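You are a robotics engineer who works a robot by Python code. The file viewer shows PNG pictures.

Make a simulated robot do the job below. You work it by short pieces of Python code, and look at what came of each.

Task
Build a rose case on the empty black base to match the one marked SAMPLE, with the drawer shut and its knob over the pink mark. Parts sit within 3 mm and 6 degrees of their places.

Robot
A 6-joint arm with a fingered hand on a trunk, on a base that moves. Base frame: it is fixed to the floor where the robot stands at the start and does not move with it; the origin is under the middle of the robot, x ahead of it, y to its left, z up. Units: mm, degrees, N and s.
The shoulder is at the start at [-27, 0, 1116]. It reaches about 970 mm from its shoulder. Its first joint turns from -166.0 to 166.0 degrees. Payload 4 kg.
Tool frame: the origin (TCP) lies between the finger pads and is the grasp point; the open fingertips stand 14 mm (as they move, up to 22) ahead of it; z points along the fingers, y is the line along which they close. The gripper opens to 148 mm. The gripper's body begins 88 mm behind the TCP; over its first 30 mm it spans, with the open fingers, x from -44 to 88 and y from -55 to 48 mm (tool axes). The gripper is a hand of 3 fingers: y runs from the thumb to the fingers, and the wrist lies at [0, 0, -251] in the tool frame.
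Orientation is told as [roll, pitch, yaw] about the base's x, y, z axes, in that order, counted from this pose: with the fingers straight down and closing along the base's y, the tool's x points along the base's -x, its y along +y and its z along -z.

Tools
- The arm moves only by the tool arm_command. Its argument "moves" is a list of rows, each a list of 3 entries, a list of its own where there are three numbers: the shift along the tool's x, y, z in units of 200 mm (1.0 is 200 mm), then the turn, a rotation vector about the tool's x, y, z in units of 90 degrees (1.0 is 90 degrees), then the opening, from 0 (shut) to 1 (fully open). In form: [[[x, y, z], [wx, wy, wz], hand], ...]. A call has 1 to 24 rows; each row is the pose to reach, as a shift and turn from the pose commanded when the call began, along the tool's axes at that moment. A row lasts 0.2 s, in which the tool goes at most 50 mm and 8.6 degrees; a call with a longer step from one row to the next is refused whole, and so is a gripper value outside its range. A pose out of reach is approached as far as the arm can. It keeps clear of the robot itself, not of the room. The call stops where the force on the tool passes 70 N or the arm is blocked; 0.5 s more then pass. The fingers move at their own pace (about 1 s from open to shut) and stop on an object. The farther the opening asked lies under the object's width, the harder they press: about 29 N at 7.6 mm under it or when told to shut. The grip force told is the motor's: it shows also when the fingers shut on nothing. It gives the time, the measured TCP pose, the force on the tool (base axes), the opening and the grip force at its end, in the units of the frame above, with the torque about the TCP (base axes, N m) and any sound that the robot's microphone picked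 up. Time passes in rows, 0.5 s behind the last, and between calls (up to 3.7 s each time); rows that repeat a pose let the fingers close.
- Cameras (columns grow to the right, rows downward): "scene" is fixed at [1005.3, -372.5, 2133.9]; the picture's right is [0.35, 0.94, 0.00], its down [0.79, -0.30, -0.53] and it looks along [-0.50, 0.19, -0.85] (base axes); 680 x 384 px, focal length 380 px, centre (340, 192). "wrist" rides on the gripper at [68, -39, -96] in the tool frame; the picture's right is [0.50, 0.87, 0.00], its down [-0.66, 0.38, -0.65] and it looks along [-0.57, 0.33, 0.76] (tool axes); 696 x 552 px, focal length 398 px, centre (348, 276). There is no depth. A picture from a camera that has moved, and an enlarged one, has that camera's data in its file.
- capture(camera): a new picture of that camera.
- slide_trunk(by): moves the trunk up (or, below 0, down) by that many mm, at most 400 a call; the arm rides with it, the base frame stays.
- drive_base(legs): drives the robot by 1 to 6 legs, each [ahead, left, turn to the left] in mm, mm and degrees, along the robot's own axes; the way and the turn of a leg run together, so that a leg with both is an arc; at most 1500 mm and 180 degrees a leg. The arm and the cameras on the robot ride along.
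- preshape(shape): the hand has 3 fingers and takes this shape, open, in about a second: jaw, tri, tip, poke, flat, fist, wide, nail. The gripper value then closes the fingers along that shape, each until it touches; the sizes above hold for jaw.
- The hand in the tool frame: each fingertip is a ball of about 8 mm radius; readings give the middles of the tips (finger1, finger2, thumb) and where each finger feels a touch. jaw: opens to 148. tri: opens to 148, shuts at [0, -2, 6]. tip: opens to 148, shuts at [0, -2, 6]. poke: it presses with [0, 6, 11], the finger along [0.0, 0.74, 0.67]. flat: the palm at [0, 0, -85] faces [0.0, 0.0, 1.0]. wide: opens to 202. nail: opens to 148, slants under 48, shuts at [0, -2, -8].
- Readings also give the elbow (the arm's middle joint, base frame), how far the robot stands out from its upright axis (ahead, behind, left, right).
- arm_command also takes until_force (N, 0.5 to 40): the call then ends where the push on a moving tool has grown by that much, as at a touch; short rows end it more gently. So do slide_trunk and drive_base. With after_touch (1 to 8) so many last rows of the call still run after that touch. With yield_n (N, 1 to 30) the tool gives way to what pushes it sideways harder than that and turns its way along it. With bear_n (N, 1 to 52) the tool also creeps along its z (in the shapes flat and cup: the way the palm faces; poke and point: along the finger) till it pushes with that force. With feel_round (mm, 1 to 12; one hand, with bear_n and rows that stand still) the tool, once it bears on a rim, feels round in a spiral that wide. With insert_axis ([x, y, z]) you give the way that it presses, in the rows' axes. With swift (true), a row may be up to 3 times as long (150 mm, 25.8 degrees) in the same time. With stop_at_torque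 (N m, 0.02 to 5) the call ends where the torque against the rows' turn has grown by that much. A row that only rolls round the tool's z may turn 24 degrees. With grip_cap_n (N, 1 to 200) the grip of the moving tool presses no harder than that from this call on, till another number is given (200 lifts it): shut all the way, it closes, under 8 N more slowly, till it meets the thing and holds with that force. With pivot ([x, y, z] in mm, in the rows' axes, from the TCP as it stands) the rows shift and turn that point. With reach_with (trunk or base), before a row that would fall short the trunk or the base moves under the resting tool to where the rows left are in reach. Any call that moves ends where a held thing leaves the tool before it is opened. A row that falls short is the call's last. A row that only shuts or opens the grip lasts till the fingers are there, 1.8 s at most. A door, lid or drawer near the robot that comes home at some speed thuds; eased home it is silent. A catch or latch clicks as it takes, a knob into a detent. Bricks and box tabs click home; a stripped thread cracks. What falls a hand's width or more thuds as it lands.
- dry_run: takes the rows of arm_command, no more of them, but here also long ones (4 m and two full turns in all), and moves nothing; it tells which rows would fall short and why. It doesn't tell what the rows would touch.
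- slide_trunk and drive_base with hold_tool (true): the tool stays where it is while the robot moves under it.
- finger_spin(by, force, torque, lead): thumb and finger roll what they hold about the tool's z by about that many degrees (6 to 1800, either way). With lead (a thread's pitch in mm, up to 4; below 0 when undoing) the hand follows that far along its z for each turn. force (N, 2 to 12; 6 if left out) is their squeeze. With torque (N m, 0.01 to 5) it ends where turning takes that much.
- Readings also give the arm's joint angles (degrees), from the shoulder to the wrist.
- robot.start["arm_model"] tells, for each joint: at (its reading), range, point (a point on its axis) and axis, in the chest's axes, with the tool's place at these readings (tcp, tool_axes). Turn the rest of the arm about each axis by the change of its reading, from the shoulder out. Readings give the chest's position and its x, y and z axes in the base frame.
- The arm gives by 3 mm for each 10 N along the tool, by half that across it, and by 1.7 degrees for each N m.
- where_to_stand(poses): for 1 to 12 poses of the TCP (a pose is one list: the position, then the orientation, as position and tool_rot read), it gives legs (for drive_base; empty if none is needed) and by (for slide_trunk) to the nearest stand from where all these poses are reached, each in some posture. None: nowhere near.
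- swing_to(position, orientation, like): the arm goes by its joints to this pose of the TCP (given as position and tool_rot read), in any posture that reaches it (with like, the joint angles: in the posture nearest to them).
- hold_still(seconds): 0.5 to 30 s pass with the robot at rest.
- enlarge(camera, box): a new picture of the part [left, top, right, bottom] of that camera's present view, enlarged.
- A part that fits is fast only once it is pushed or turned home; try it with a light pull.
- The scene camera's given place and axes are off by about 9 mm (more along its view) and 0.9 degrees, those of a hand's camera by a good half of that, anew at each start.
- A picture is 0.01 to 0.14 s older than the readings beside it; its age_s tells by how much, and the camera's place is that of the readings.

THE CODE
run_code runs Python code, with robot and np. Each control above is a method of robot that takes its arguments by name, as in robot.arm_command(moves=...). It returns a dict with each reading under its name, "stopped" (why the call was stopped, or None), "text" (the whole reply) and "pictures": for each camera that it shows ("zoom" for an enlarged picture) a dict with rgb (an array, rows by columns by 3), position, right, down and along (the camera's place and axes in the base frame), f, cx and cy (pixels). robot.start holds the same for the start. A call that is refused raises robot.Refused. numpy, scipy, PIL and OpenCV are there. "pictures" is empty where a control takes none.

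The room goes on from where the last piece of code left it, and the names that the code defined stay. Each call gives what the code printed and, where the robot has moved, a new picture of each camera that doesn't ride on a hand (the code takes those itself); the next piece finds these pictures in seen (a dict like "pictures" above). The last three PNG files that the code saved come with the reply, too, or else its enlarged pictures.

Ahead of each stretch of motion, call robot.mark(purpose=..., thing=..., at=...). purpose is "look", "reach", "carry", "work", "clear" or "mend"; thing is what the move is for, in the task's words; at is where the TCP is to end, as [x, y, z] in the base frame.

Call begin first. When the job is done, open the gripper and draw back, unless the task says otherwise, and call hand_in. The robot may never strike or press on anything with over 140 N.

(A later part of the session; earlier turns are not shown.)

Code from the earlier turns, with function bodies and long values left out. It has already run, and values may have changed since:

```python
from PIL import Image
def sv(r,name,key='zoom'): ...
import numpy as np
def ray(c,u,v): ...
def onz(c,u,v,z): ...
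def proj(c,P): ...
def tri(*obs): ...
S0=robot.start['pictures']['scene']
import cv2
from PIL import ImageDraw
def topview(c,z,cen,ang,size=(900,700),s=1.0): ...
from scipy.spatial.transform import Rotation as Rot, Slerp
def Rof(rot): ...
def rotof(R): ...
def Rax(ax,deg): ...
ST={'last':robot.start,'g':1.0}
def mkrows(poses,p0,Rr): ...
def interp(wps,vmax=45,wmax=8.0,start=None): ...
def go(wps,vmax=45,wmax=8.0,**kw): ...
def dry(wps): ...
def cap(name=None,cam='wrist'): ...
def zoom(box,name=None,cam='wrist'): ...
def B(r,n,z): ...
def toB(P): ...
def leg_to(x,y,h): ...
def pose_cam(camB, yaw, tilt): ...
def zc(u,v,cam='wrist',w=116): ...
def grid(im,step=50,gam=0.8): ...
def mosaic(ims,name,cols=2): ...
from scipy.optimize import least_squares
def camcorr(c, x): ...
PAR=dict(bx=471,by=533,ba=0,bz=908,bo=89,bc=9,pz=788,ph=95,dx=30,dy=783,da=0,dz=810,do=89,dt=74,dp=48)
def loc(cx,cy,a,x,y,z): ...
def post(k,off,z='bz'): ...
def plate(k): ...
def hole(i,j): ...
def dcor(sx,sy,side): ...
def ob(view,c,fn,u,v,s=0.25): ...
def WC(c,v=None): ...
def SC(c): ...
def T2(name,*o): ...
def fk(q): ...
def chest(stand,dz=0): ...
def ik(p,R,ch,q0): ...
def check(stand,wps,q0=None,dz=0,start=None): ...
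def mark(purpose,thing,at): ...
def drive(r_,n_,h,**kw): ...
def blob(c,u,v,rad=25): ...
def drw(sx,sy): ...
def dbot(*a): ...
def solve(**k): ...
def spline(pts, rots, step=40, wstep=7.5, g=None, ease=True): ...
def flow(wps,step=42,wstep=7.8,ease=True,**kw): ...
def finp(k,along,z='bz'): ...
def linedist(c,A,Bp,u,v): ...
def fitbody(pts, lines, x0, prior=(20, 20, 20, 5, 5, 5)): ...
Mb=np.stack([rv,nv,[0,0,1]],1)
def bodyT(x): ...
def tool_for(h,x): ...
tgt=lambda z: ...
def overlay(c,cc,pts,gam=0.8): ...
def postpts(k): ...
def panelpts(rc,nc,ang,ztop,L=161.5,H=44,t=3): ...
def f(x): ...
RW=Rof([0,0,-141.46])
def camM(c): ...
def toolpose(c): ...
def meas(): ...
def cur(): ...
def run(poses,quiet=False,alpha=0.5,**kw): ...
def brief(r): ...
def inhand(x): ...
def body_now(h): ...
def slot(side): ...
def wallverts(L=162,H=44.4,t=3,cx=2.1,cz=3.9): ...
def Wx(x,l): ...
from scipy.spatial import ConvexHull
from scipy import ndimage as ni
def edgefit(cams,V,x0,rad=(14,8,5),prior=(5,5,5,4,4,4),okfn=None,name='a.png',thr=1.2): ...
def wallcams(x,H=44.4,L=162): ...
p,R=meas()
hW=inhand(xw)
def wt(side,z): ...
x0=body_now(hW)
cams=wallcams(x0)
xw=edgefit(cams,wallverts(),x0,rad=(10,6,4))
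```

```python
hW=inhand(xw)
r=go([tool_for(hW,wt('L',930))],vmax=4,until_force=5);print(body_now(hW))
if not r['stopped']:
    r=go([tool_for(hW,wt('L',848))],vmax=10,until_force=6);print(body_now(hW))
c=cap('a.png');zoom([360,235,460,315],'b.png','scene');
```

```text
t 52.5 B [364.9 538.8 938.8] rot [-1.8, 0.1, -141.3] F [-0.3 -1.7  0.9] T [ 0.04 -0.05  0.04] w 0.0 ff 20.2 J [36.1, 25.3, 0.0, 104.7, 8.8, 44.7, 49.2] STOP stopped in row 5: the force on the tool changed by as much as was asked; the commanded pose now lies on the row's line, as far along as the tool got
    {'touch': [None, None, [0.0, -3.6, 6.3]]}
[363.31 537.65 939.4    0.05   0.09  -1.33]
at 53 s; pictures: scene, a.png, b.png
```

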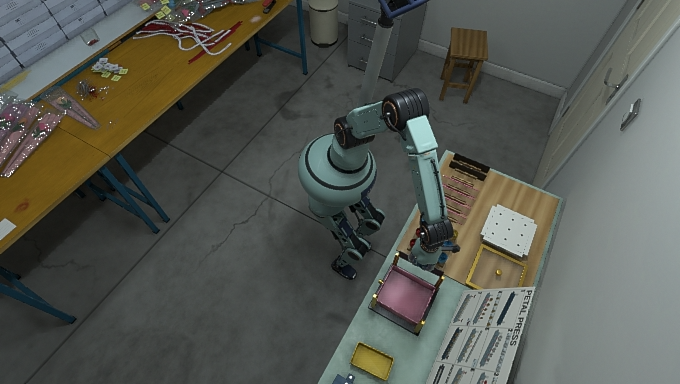

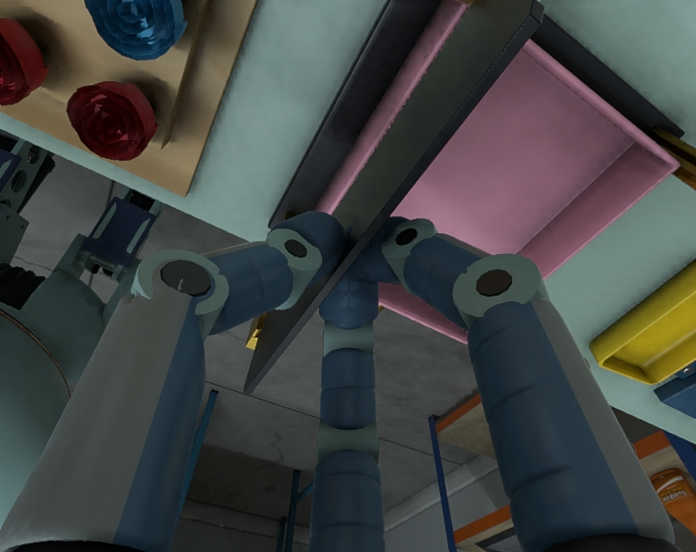

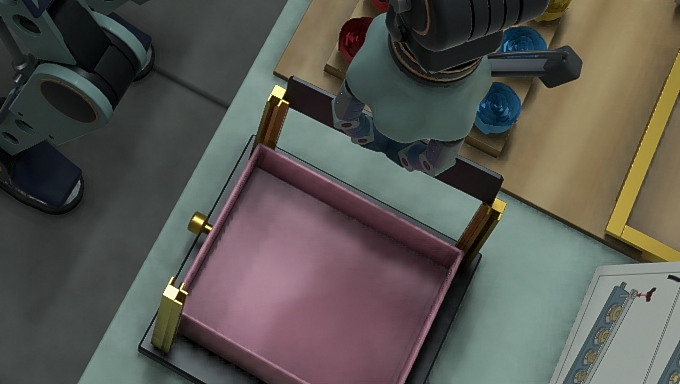

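```python
x0=body_now(hW);cams=wallcams(x0);xw=edgefit(cams,wallverts(),x0,rad=(40,20,10,5))
s=zoom([370,245,455,300],None,'scene');grid(cv2.resize(s['rgb'],None,fx=2,fy=2,interpolation=cv2.INTER_CUBIC),100,0.6).save('b.png')
```

```text
fit [362.71 536.88 940.6    3.78  -0.41  -1.19] inl [(86, 86), (95, 99), (74, 78), (29, 44)]
at 53 s; pictures: a.png, b.png
```

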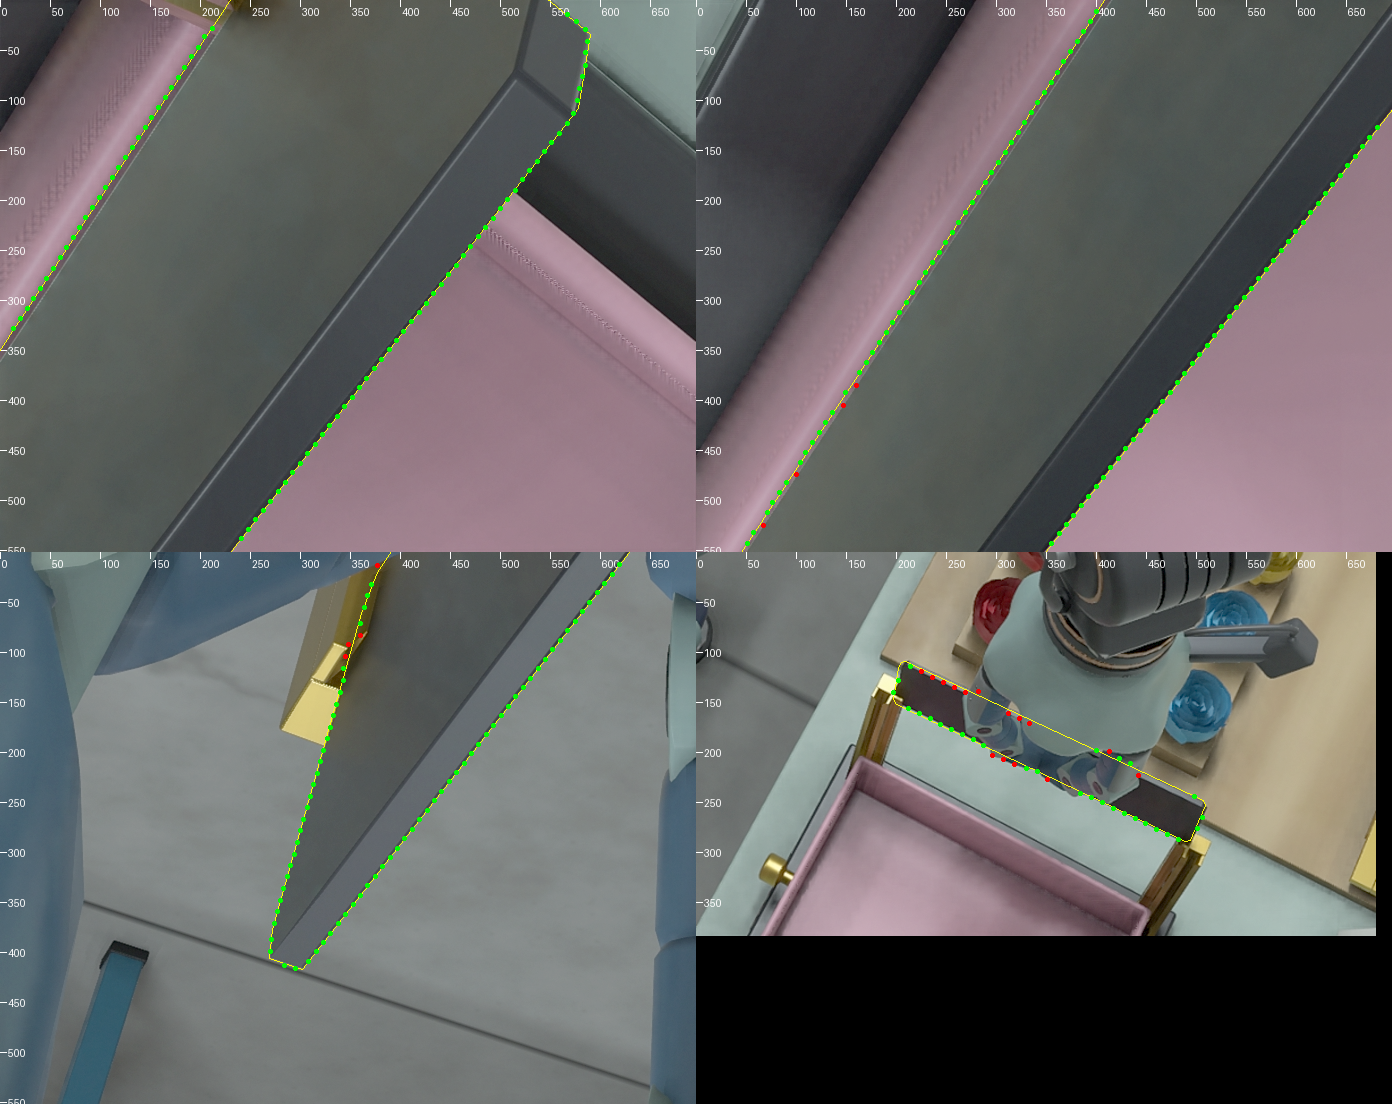

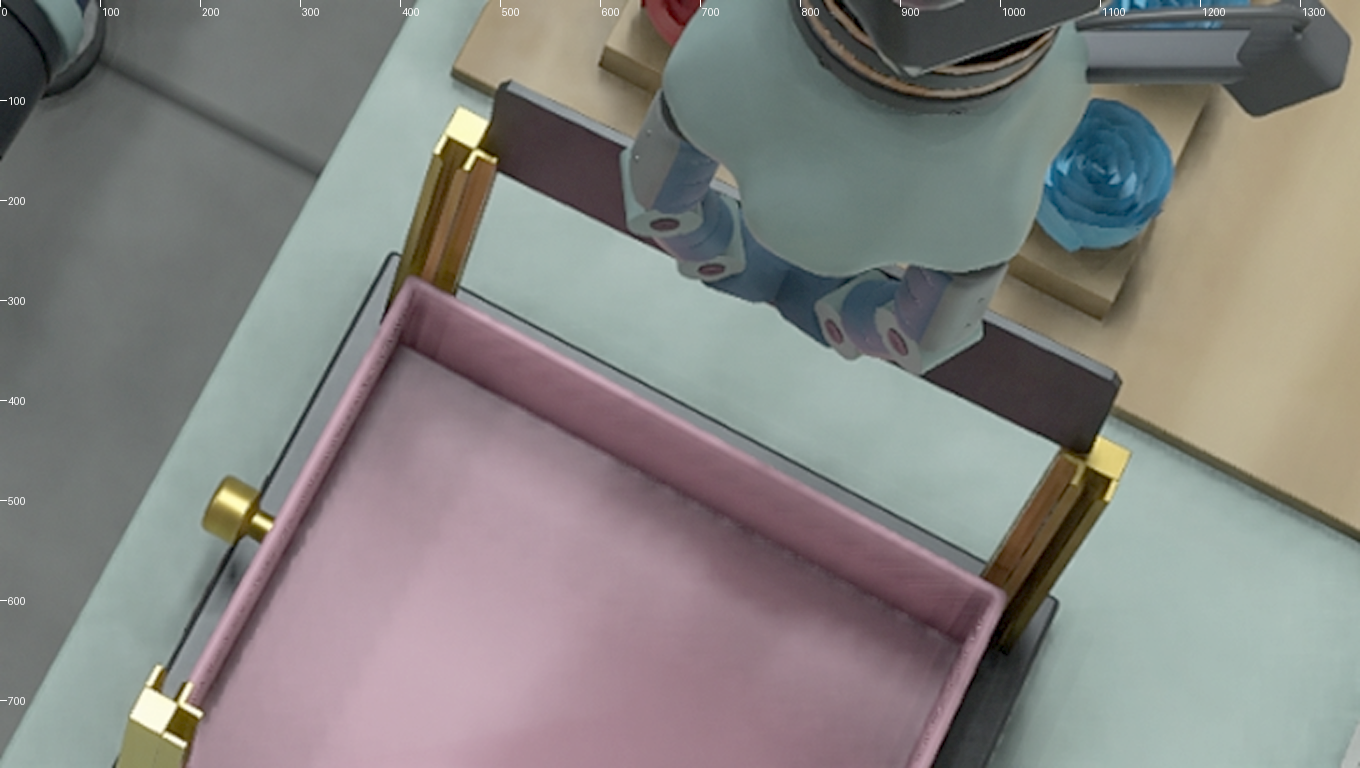

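```python
hW=inhand(xw)
def wb(side,zb,off=0,tilt=0,H=44.4,lat=0):
    # body pose with the middle of the bottom edge at height zb, off mm along its length, tilt deg (+y end up)
    s=slot(side);a=PAR['ba']+ST.get('wang',{}).get(side,0)
    Q=Rot.from_euler('xyz',[tilt,0,a],degrees=True);Qz=Rot.from_euler('z',a,degrees=True)
    pb=np.r_[s,zb]+Qz.apply([lat,off,0]);return np.r_[pb+Q.apply([0,0,H]),tilt,0,a]
def bottom_now(h,side,H=44.4):
    x=body_now(h);Q=Rot.from_euler('xyz',x[3:],degrees=True);pb=x[:3]+Q.apply([0,0,-H]);a=PAR['ba']+ST.get('wang',{}).get(side,0)
    return np.r_[Rot.from_euler('z',-a,degrees=True).apply(pb-np.r_[slot(side),0]),x[3],x[4],(x[5]-a+180)%360-180]
print(bottom_now(hW,'L'))
mark('work','black wall panel',B(365,537,847))
r=go([tool_for(hW,wb('L',896.5,-0.8,3.5)),tool_for(hW,wb('L',892,-0.6,0.5)),tool_for(hW,wb('L',880,-0.2,0))],vmax=3,wmax=1.2,until_force=6);print(bottom_now(hW,'L'))
x0=body_now(hW);cams=wallcams(x0);xw=edgefit(cams,wallverts(),x0,rad=(30,15,8,5))
```

```text
[ -0.43   1.55 896.3    3.78  -0.41   0.22]
  track err [-0.77  0.02  0.13] [-0.23  0.03  0.11]
t 54.7 B [365.3 541.2 921.4] rot [-2.2, -3.9, -141.3] F [0.3 0.2 0. ] T [-0.01 -0.04 -0.01] w 0.0 ff 20.2 J [34.9, 28.9, 0.0, 101.4, 5.9, 47.7, 52.5] 
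    {'touch': [None, None, [0.6, -2.5, 5.6]]}
[ -0.79  -0.38 880.14  -0.23   0.03   0.11]
fit [363.06 538.7  923.85  -2.95  -0.27  -1.48] inl [(82, 83), (101, 101), (86, 90), (33, 47)]
at 55 s; pictures: scene, a.png
```

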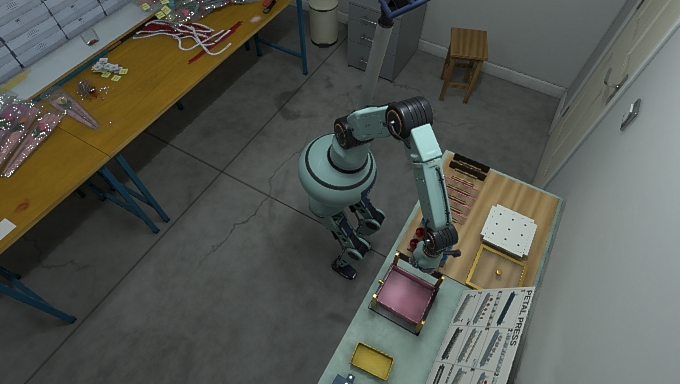

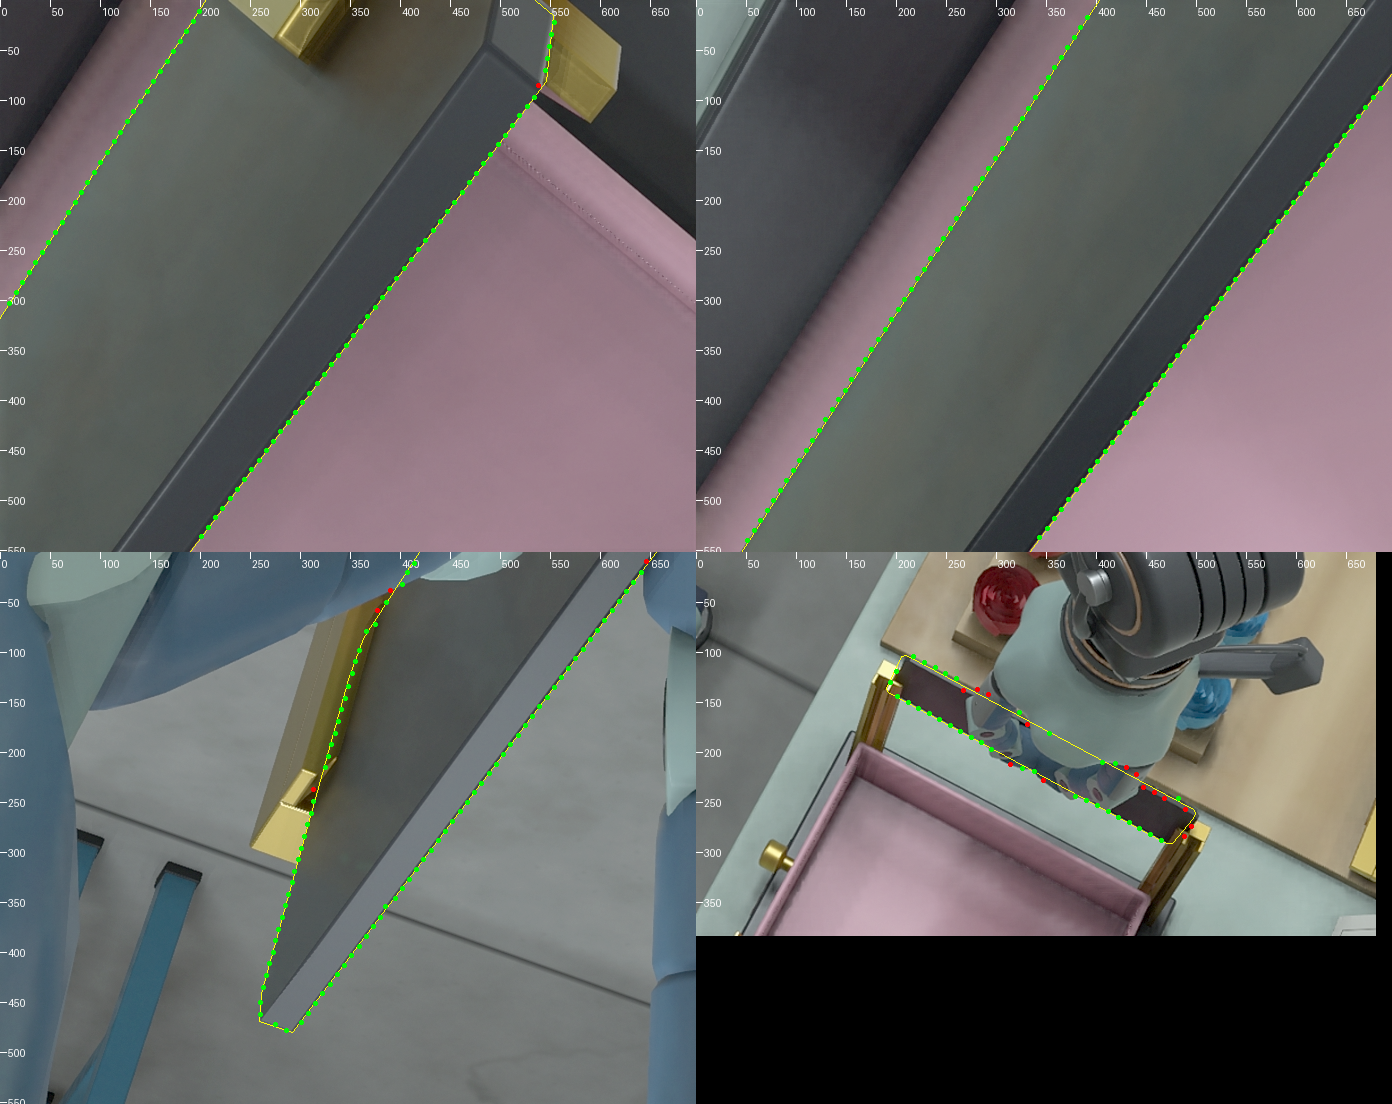

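```python
hW=inhand(xw);print(bottom_now(hW,'L'))
r=go([tool_for(hW,wb('L',870,0,-0.3)),tool_for(hW,wb('L',804,0,0))],vmax=8,wmax=1.5,until_force=6);print(bottom_now(hW,'L'))
c=cap('a.png');zoom([360,235,460,315],'b.png','scene');
```

```text
[ -0.23  -1.83 879.51  -2.95  -0.27  -0.07]
  track err [ 0.72 -0.04  1.19] [ 0.08  0.07 -0.05]
t 58.1 B [365.5 540.6 847.8] rot [-2.6, -0.9, -141.3] F [-1.4 -0.6  0.6] T [-0.01  0.01  0.  ] w 0.0 ff 20.0 J [35.3, 36.0, 0.0, 104.2, 10.6, 35.8, 47.6] 
    {'touch': [None, None, [0.7, -3.4, 6.2]]}
[  0.67   0.03 805.19   0.08   0.07  -0.05]
at 58 s; pictures: scene, a.png, b.png
```

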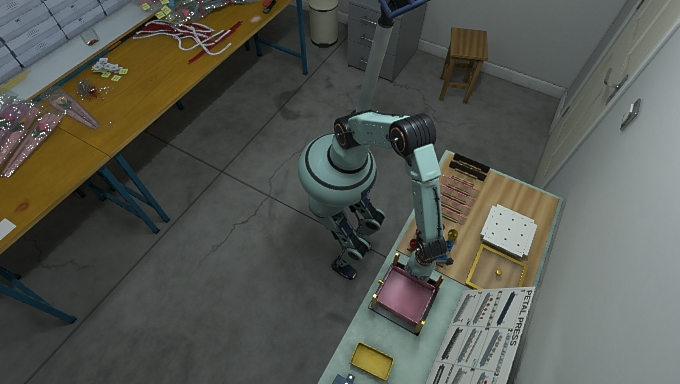

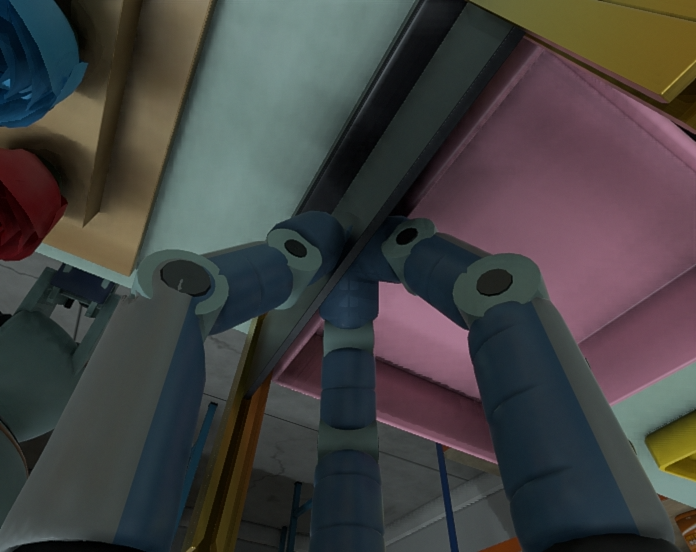

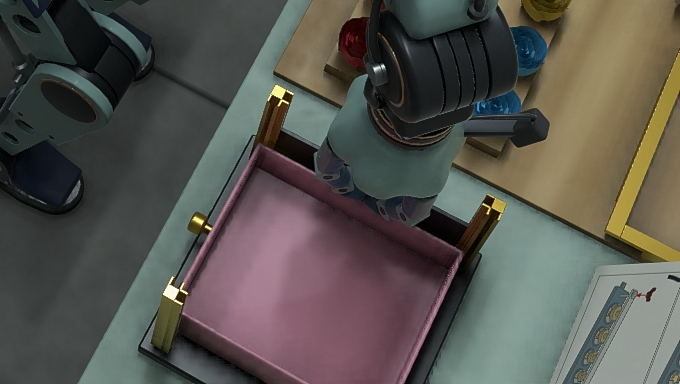

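```python
p,R=cur();p2=p-[0,0,2.5]
mark('clear','black wall panel',p+[0,0,95])
r=run([(p2,R,0.0),(p2,R,0.06),(p2,R,0.13),(p2,R,0.15)]+spline([p2,p2+[0,0,40],p2+[0,0,98]],[R,R,RW],35,7,[0.15,0.17,0.18]))
c=cap('a.png');s=zoom([360,235,460,315],None,'scene')
xs=edgefit([SC(s)],wallverts(),wb('L',790.4),rad=(3,),prior=(.01,.01,.01,.01,.01,.01),name='b.png')
```

```text
track err [ 0.11  3.04 -0.22] [ 0.05  0.12 -0.26]
t 60.9 B [364.5 542.5 942.3] rot [-0.2, 0.2, -141.8] F [-0.4 -0.7  0.5] T [ 0.    0.   -0.05] w 26.8 ff 0.0 J [35.3, 24.8, 0.0, 104.8, 7.0, 44.1, 51.8] 
fit [363.49 538.23 834.8    0.     0.    -1.42] inl [(33, 33)]
at 61 s; pictures: scene, a.png, b.png
```

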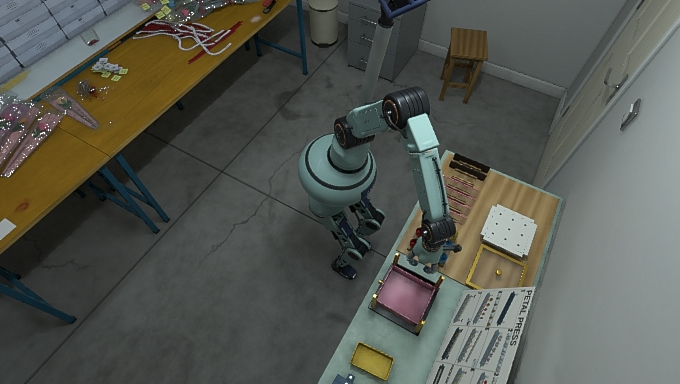

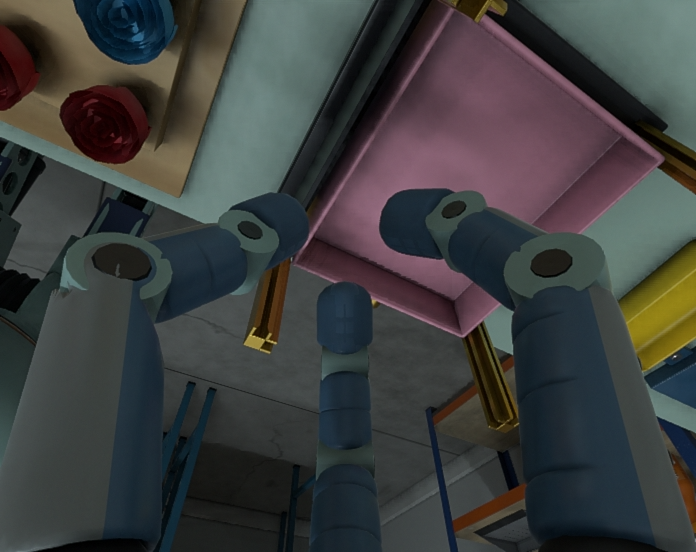

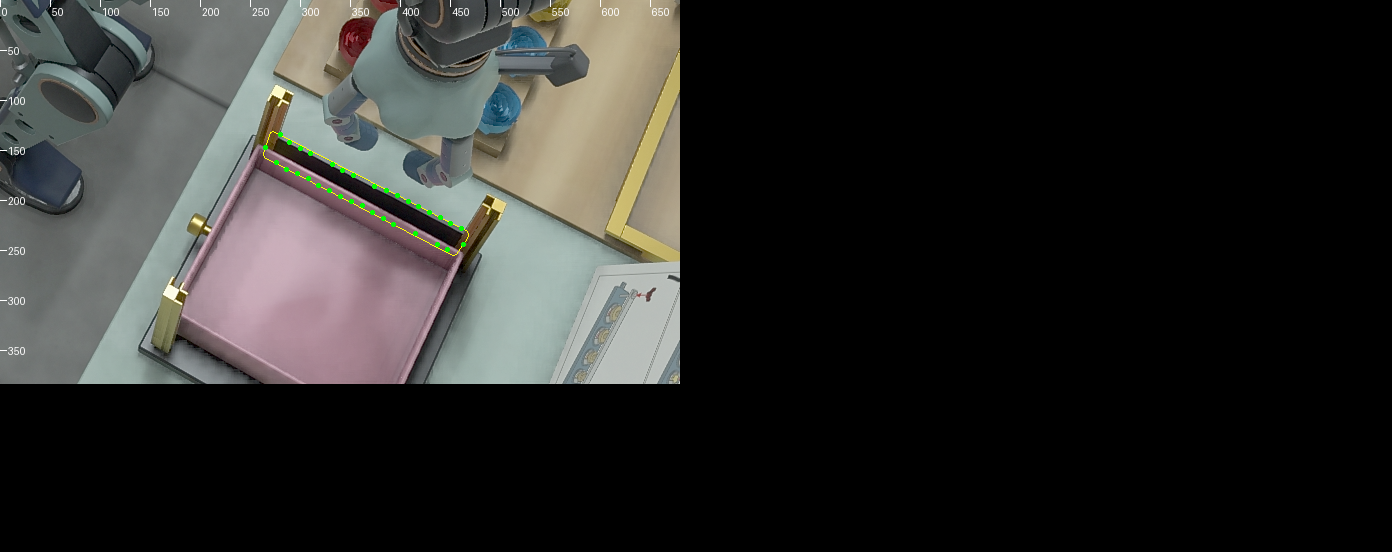

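```python
w=WC(c);Zt=[zc(*proj(w,post(k,1)(PAR))) for k in('FL','FR','BL')]
mosaic([overlay(z,WC(z),postpts(k)) for z,k in zip(Zt,['FL','FR','BL'])],'a.png')
print(toB(meas()[0]),ST['last']['chest position'],ST['last']['robot x, y, heading'])
```

```text
[365.54 541.92 943.15] [134.4, -0.1, 1120.0] [179.5, 35.2, 40.5]
at 61 s; pictures: a.png
```

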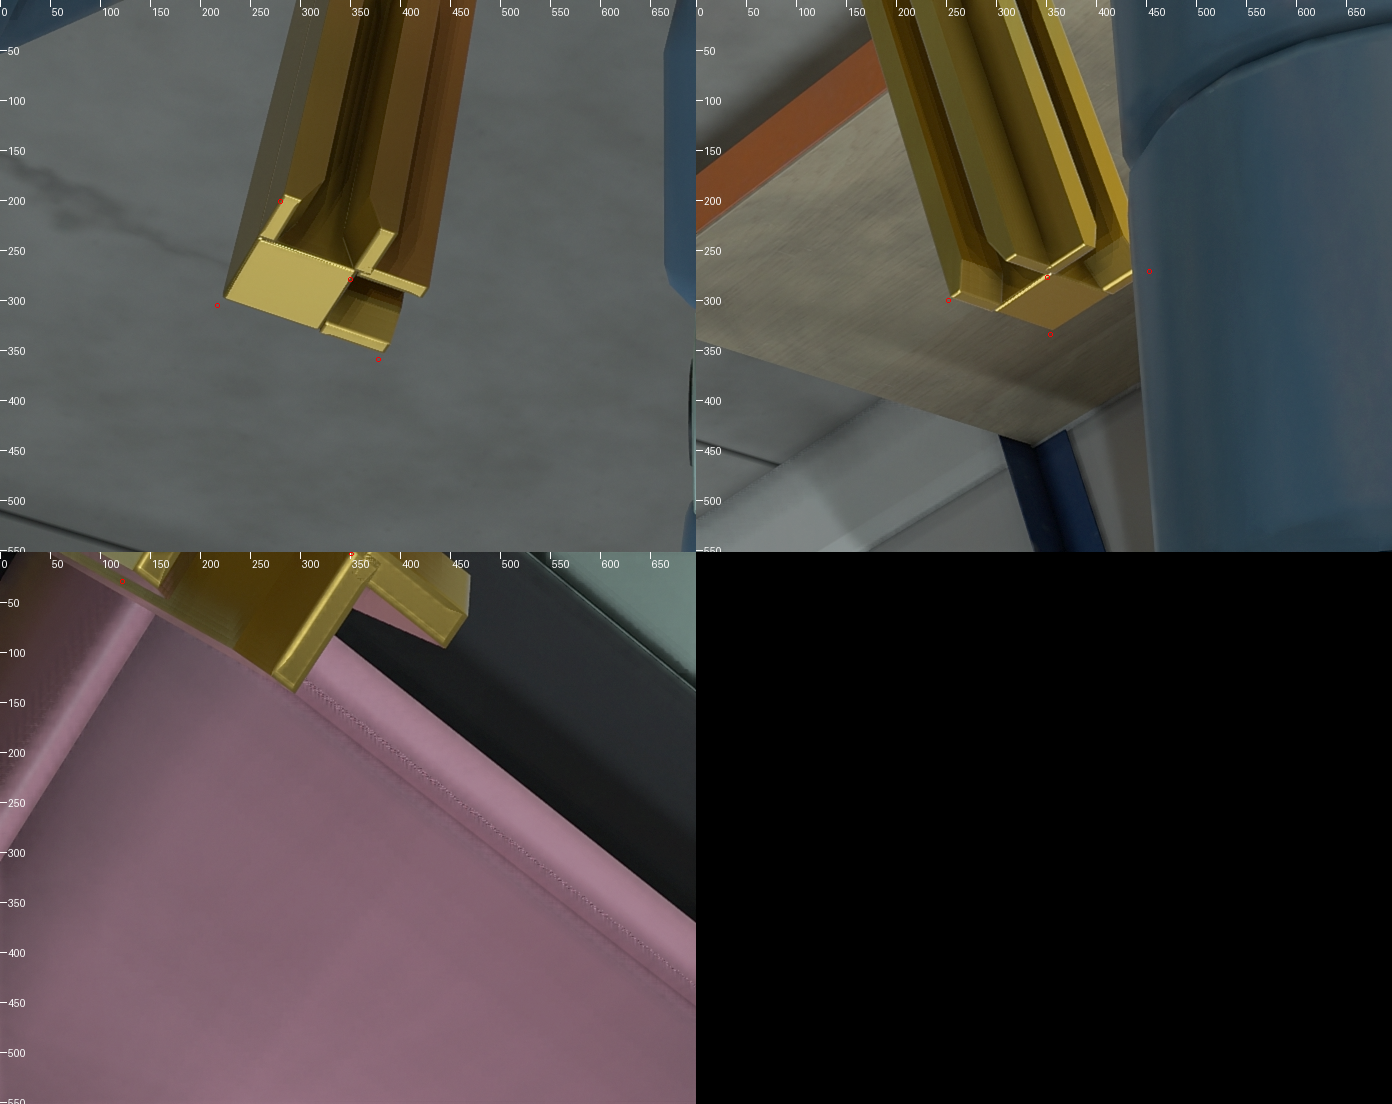

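```python
for f_,uv in zip((post('FL',0),post('FL',1),finp('FL','x'),finp('FL','y')),[(223,297),(355,271),(383,352),(285,194)]): ob('W10',Zt[0],f_,*uv,.4)
for f_,uv in zip((post('FR',0),post('FR',1),finp('FR','x')),[(356,330),(353,275),(255,296)]): ob('W10',Zt[1],f_,*uv,.4)
solve()
pg=B(-190.6+2.4,558.2,829)
mark('reach','black wall panel',pg)
r=flow([(B(250,545,945),RW,0.18),(B(-120,556,905),RW,0.18),(pg+[0,0,32],RW,0.18)],step=45)
x0=np.array([-190.6,558.2,831.7,0,0,-1.46]);cams=wallcams(x0);xr=edgefit(cams,wallverts(),x0,rad=(20,10,5),prior=(3,3,1,.2,1,1))
```

```text
wrist [ 0.97  0.51  0.35  0.13 -0.02  0.23] scene [  1.07   0.95   0.66  -7.23   0.93 -12.72]
{'W0': [-0.1, 0.05, 0.03, -0.38, 0.04, 0.02], 'W10': [-0.03, -0.02, -0.06, -0.07, 0.19, -0.1], 'W3': [0.03, 0.0, 0.06, 0.04, 0.3, -0.41], 'W4': [-0.02, 0.08, -0.03, 0.27, -0.1, -0.12], 'W5': [-0.03, -0.04, 0.0, -0.1, 0.12, 0.18], 'W6': [0.06, 0.03, -0.01, 0.06, -0.16, -0.13], 'W7': [0.04, -0.04, 0.05, -0.16, -0.36, 0.58]}
{'bx': 449.58, 'by': 536.38, 'ba': -1.39, 'bz': 905.21, 'bo': 90.42, 'bc': 8.59, 'pz': 790.94, 'ph': 96.76, 'dx': 15.07, 'dy': 791.82, 'da': -1.54, 'dz': 820.9, 'do': 90.69, 'dt': 74.88, 'dp': 49.91, 'wx': -173.79, 'wy': 770.16, 'wa': -2.31, 'wz': 826.25, 'ww': 74.2, 'wl': 84.77, 'dth': 13.71, 'fin': 6.13}
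  track err [ 0.94  0.59 -1.85] [-0.01 -0.35 -0.06]
t 64.3 B [-187.3  560.4  858.2] rot [0.2, 0.1, -141.4] F [-0.   0.1  0.5] T [0.01 0.02 0.  ] w 26.8 ff 0.1 J [-33.0, 35.1, 0.0, 102.9, -8.0, 35.5, 130.9] 
fit [-191.18  556.06  830.99   -0.06   -0.     -1.53] inl [(84, 84), (56, 57), (80, 81), (35, 45)]
at 64 s; pictures: scene, a.png
```

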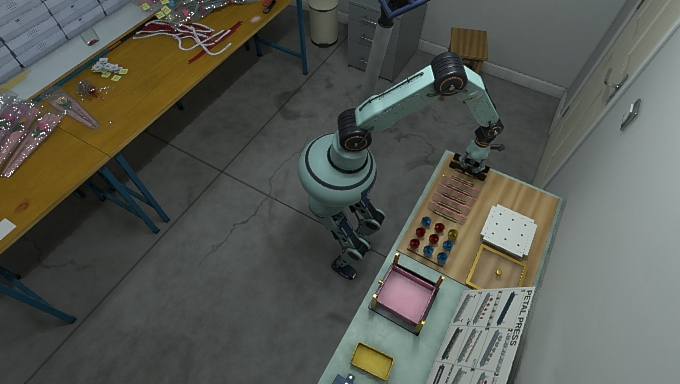

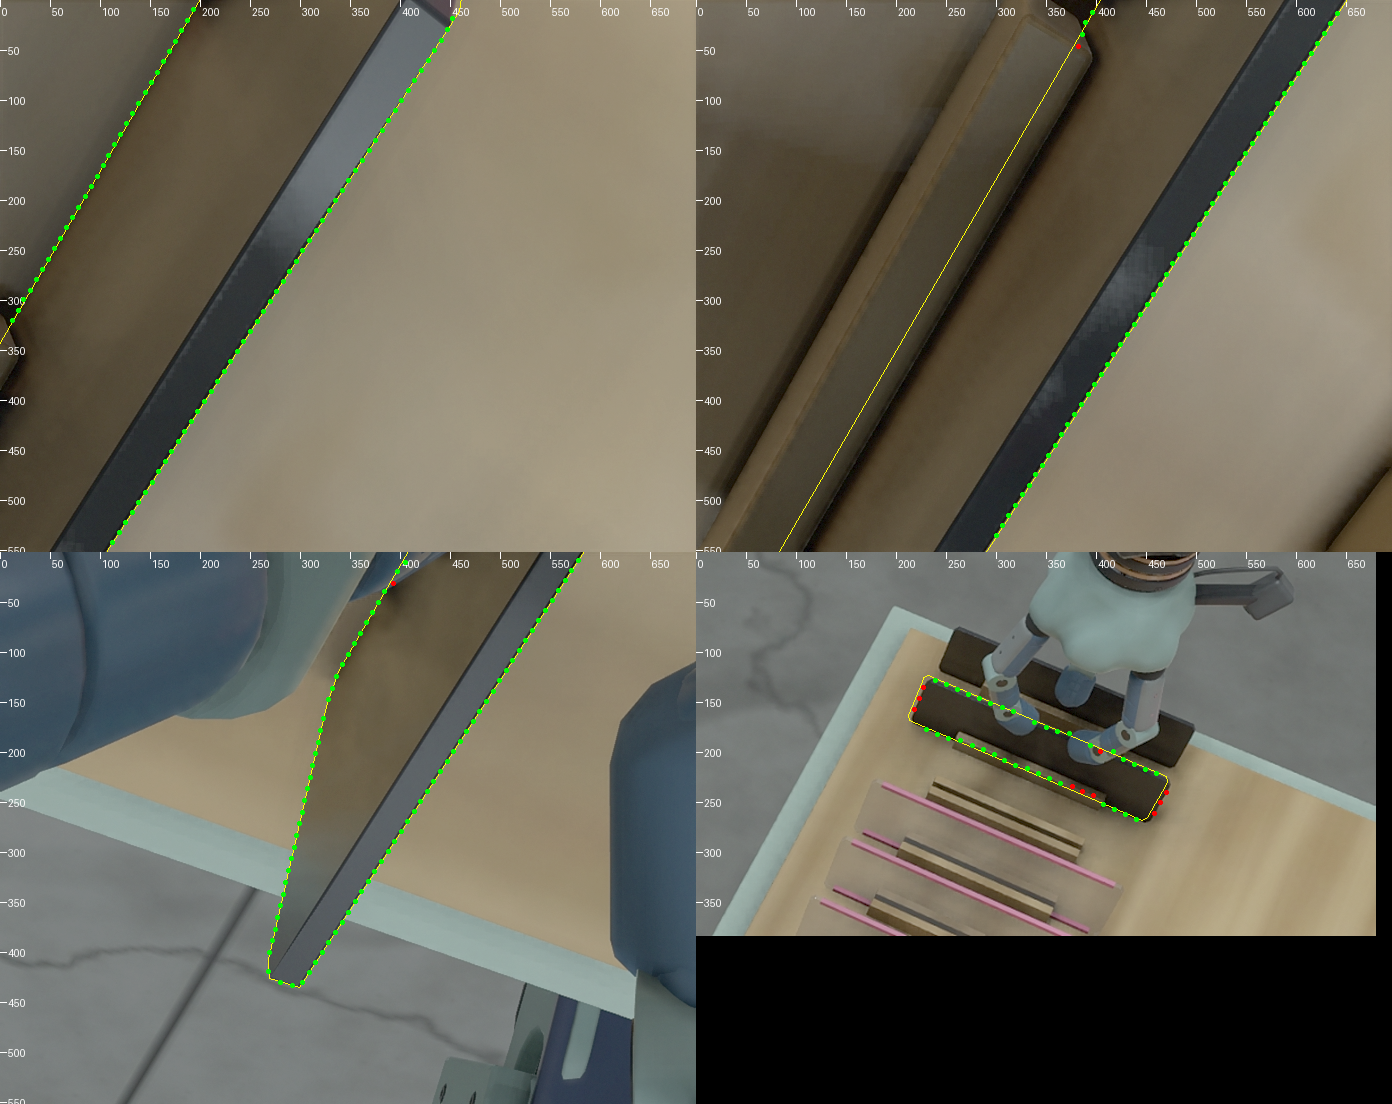

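```python
pg=B(-189,557,829)
r=run(interp([(pg,RW,0.16)],12)+[(pg,RW,0.0)]*5);print(r['fingertips'])
hW0=(np.array([0.5,-1.3,-1.8]),RW.T@bodyT(np.array([0,0,0,0,0,-1.46]))[1])
p1,R1=tool_for(hW0,wb('R',918,1.5,3))
mark('carry','black wall panel',tool_for(hW0,wb('R',803))[0])
r=run(interp([(pg+[0,0,24],RW,0)],12)+spline([pg+[0,0,24],B(-165,555,905),B(100,548,970),B(450,538,985),p1],[RW,RW,RW,R1,R1],45,7,[0]*5))
x0=body_now(hW0);cams=wallcams(x0);xw=edgefit(cams,wallverts(),x0,rad=(40,20,10,5));hW=inhand(xw);print(hW[0],bottom_now(hW,'R'))
```

```text
track err [ 0.68 -0.71 -1.43] [ 0.   -0.11 -0.02]
t 66.9 B [-188.4  557.2  827.5] rot [0.1, 0.1, -141.4] F [-0.7  0.2  0.3] T [ 0.02 -0.01  0.02] w 3.1 ff 20.0 J [-33.0, 38.6, 0.0, 103.0, -8.6, 32.0, 131.6] 
    {'touch': [None, None, [0.2, -3.9, 5.3]]}
[[4.1, 3.3, 5.0], [-6.0, 4.0, 3.9], [0.4, -8.6, 4.8]]
  track err [-1.31 -2.62 -1.94] [-0.14  0.22 -0.11]
t 71.9 B [535.4 532.8 957.7] rot [-0.3, 2.8, -141.4] F [-0.1 -0.2 -0.6] T [-0.    0.03  0.04] w 3.1 ff 20.3 J [50.6, 37.5, 0.0, 80.3, 10.4, 55.8, 35.6] 
    {'touch': [None, None, [-0.9, -3.5, 4.6]]}
fit [532.32 531.78 963.79   2.98  -1.59  -1.79] inl [(74, 75), (101, 101), (89, 89), (41, 47)]
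[ 1.54 -3.37 -5.14] [ -2.05  -0.29 919.47   2.98  -1.59  -0.4 ]
at 72 s; pictures: scene, a.png
```

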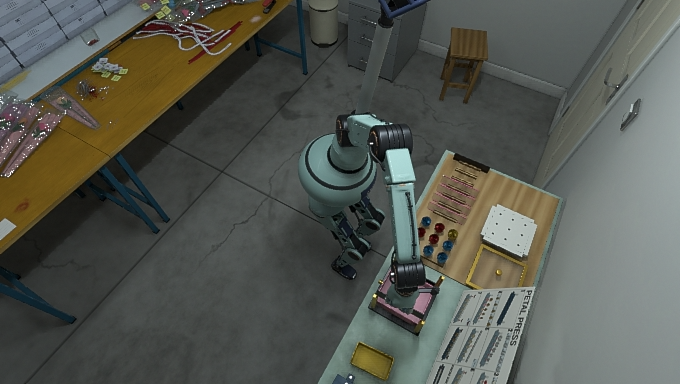

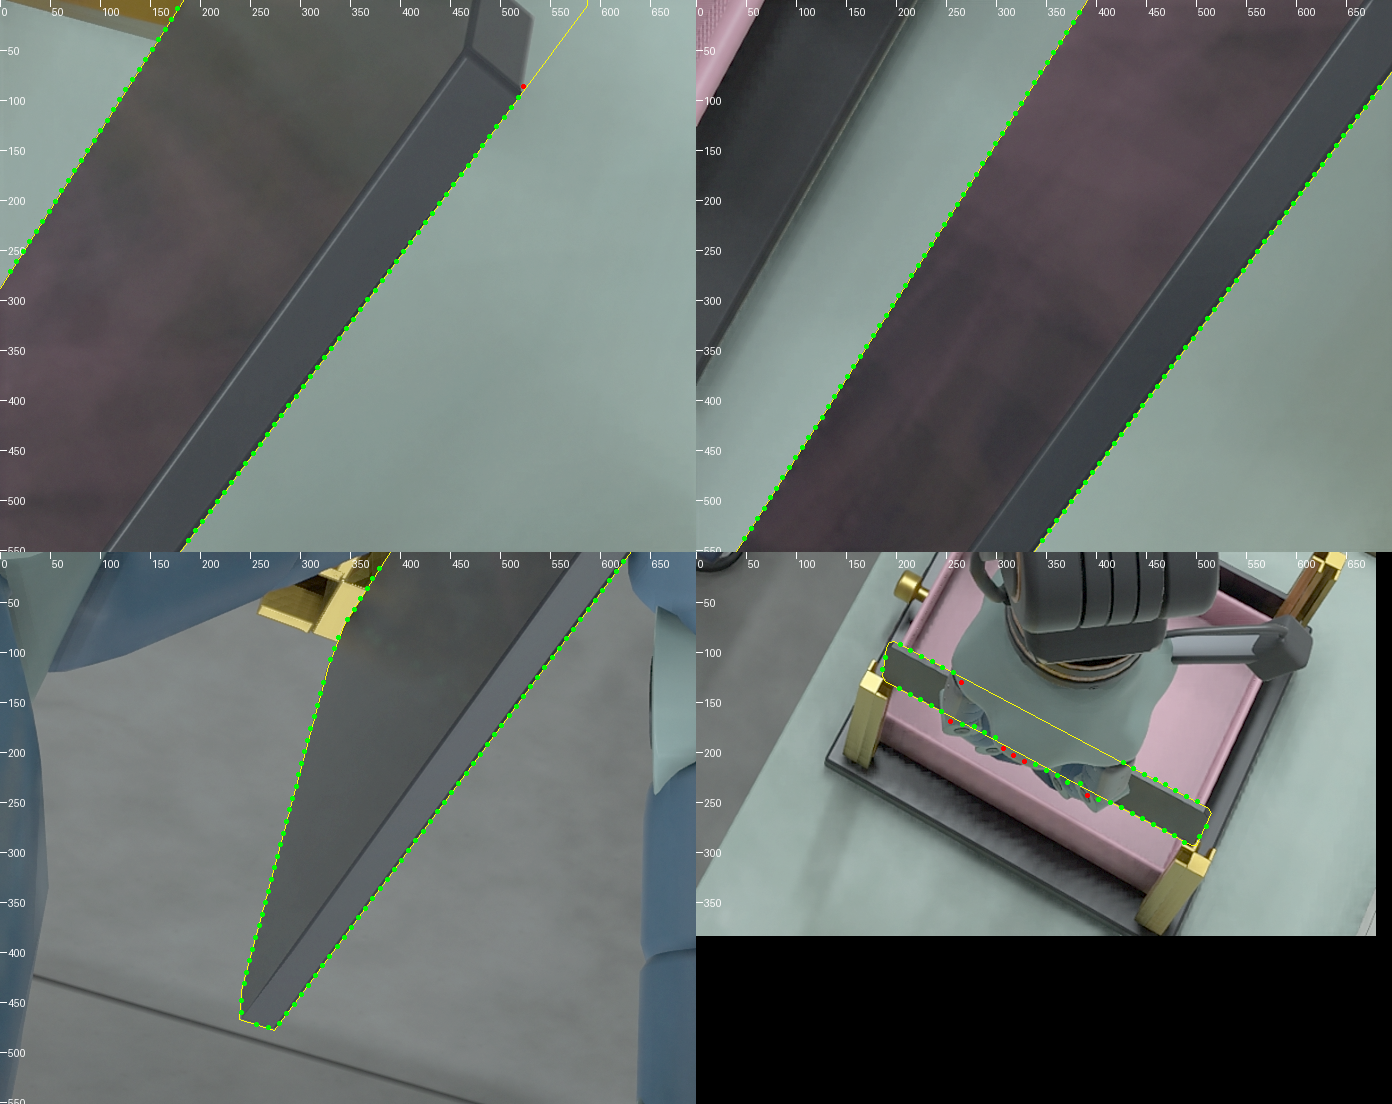

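```python
def prefit(pts,x0,prior=(5,5,5,4,4,4),lines=()):
    x0=np.array(x0,float)
    def f(x): return np.r_[np.concatenate([(proj(c,Wx(x,l))-uv)/2 for c,l,uv in pts]),[linedist(c,Wx(x,a),Wx(x,b),*uv)*5/2 for c,a,b,uv in lines],(x-x0)/prior]
    s=least_squares(f,x0);print('pre',s.x,s.fun[:-6].round(1));return s.x
t=1.5
pts=[(cams[0],(t,78.9,0),(521,95)),(cams[0],(t,81,-3.9),(533,17)),(cams[0],(-t,78.9,0),(467,53)),(cams[2],(-t,-78.9,0),(240,467)),(cams[2],(t,-78.9,0),(275,478))]
lines=[(cams[0],(-t,-80,-44.4),(-t,80,-44.4),(0,288)),(cams[1],(-t,-80,-44.4),(-t,80,-44.4),(41,552)),(cams[1],(t,-80,0),(t,80,0),(338,552))]
x1=prefit(pts,xw,lines=lines)
xw=edgefit(cams,wallverts(),x1,rad=(8,5));hW=inhand(xw);print(hW[0],bottom_now(hW,'R'))
```

```text
pre [531.88 528.1  964.48   5.29  -2.01  -1.  ] [ 1.3  0.2  0.5  2.5 -1.7 -2.6  0.2 -0.1 -0.3 -0.2  0.8 -0.5 -0.4]
fit [532.77 528.77 962.31   3.39  -1.4   -1.64] inl [(78, 79), (101, 101), (89, 89), (36, 43)]
[-1.52 -2.84 -3.8 ] [ -1.68  -2.96 918.     3.39  -1.4   -0.25]
at 72 s; pictures: a.png
```

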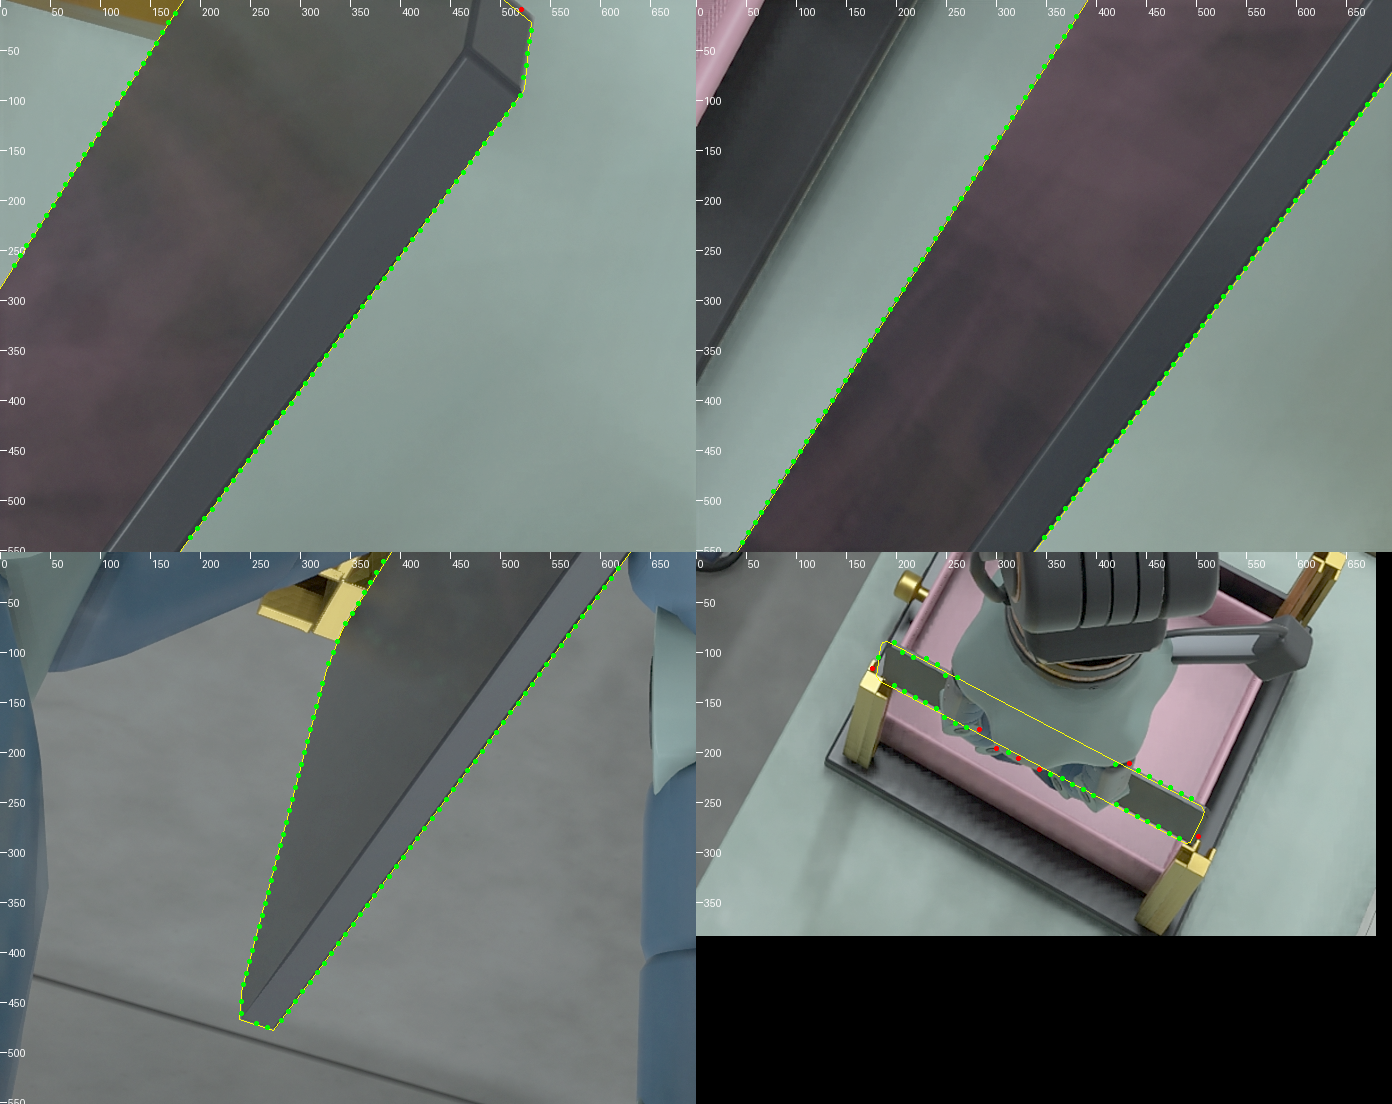

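```python
c=cap();w=WC(c);grid(c['rgb'],gam=.6).save('b.png')
Zt=[zc(*proj(w,post(k,1)(PAR))) for k in('FR','BR','FL')]+[zc(*proj(w,plate('BR')(PAR)))]
mosaic([overlay(z,WC(z),postpts(k)+[plate(k)(PAR)]) for z,k in zip(Zt,['FR','BR','FL','BR'])],'a.png')
s=zoom([355,270,435,340],None,'scene');grid(cv2.resize(s['rgb'],None,fx=2,fy=2,interpolation=cv2.INTER_CUBIC),100,0.6).save('c.png')
print(toB(meas()[0]),toB(np.array(ST['last']['position'])))
```

```text
[535.64 530.41 958.57] [535.43 532.78 957.7 ]
at 72 s; pictures: b.png, a.png, c.png
```

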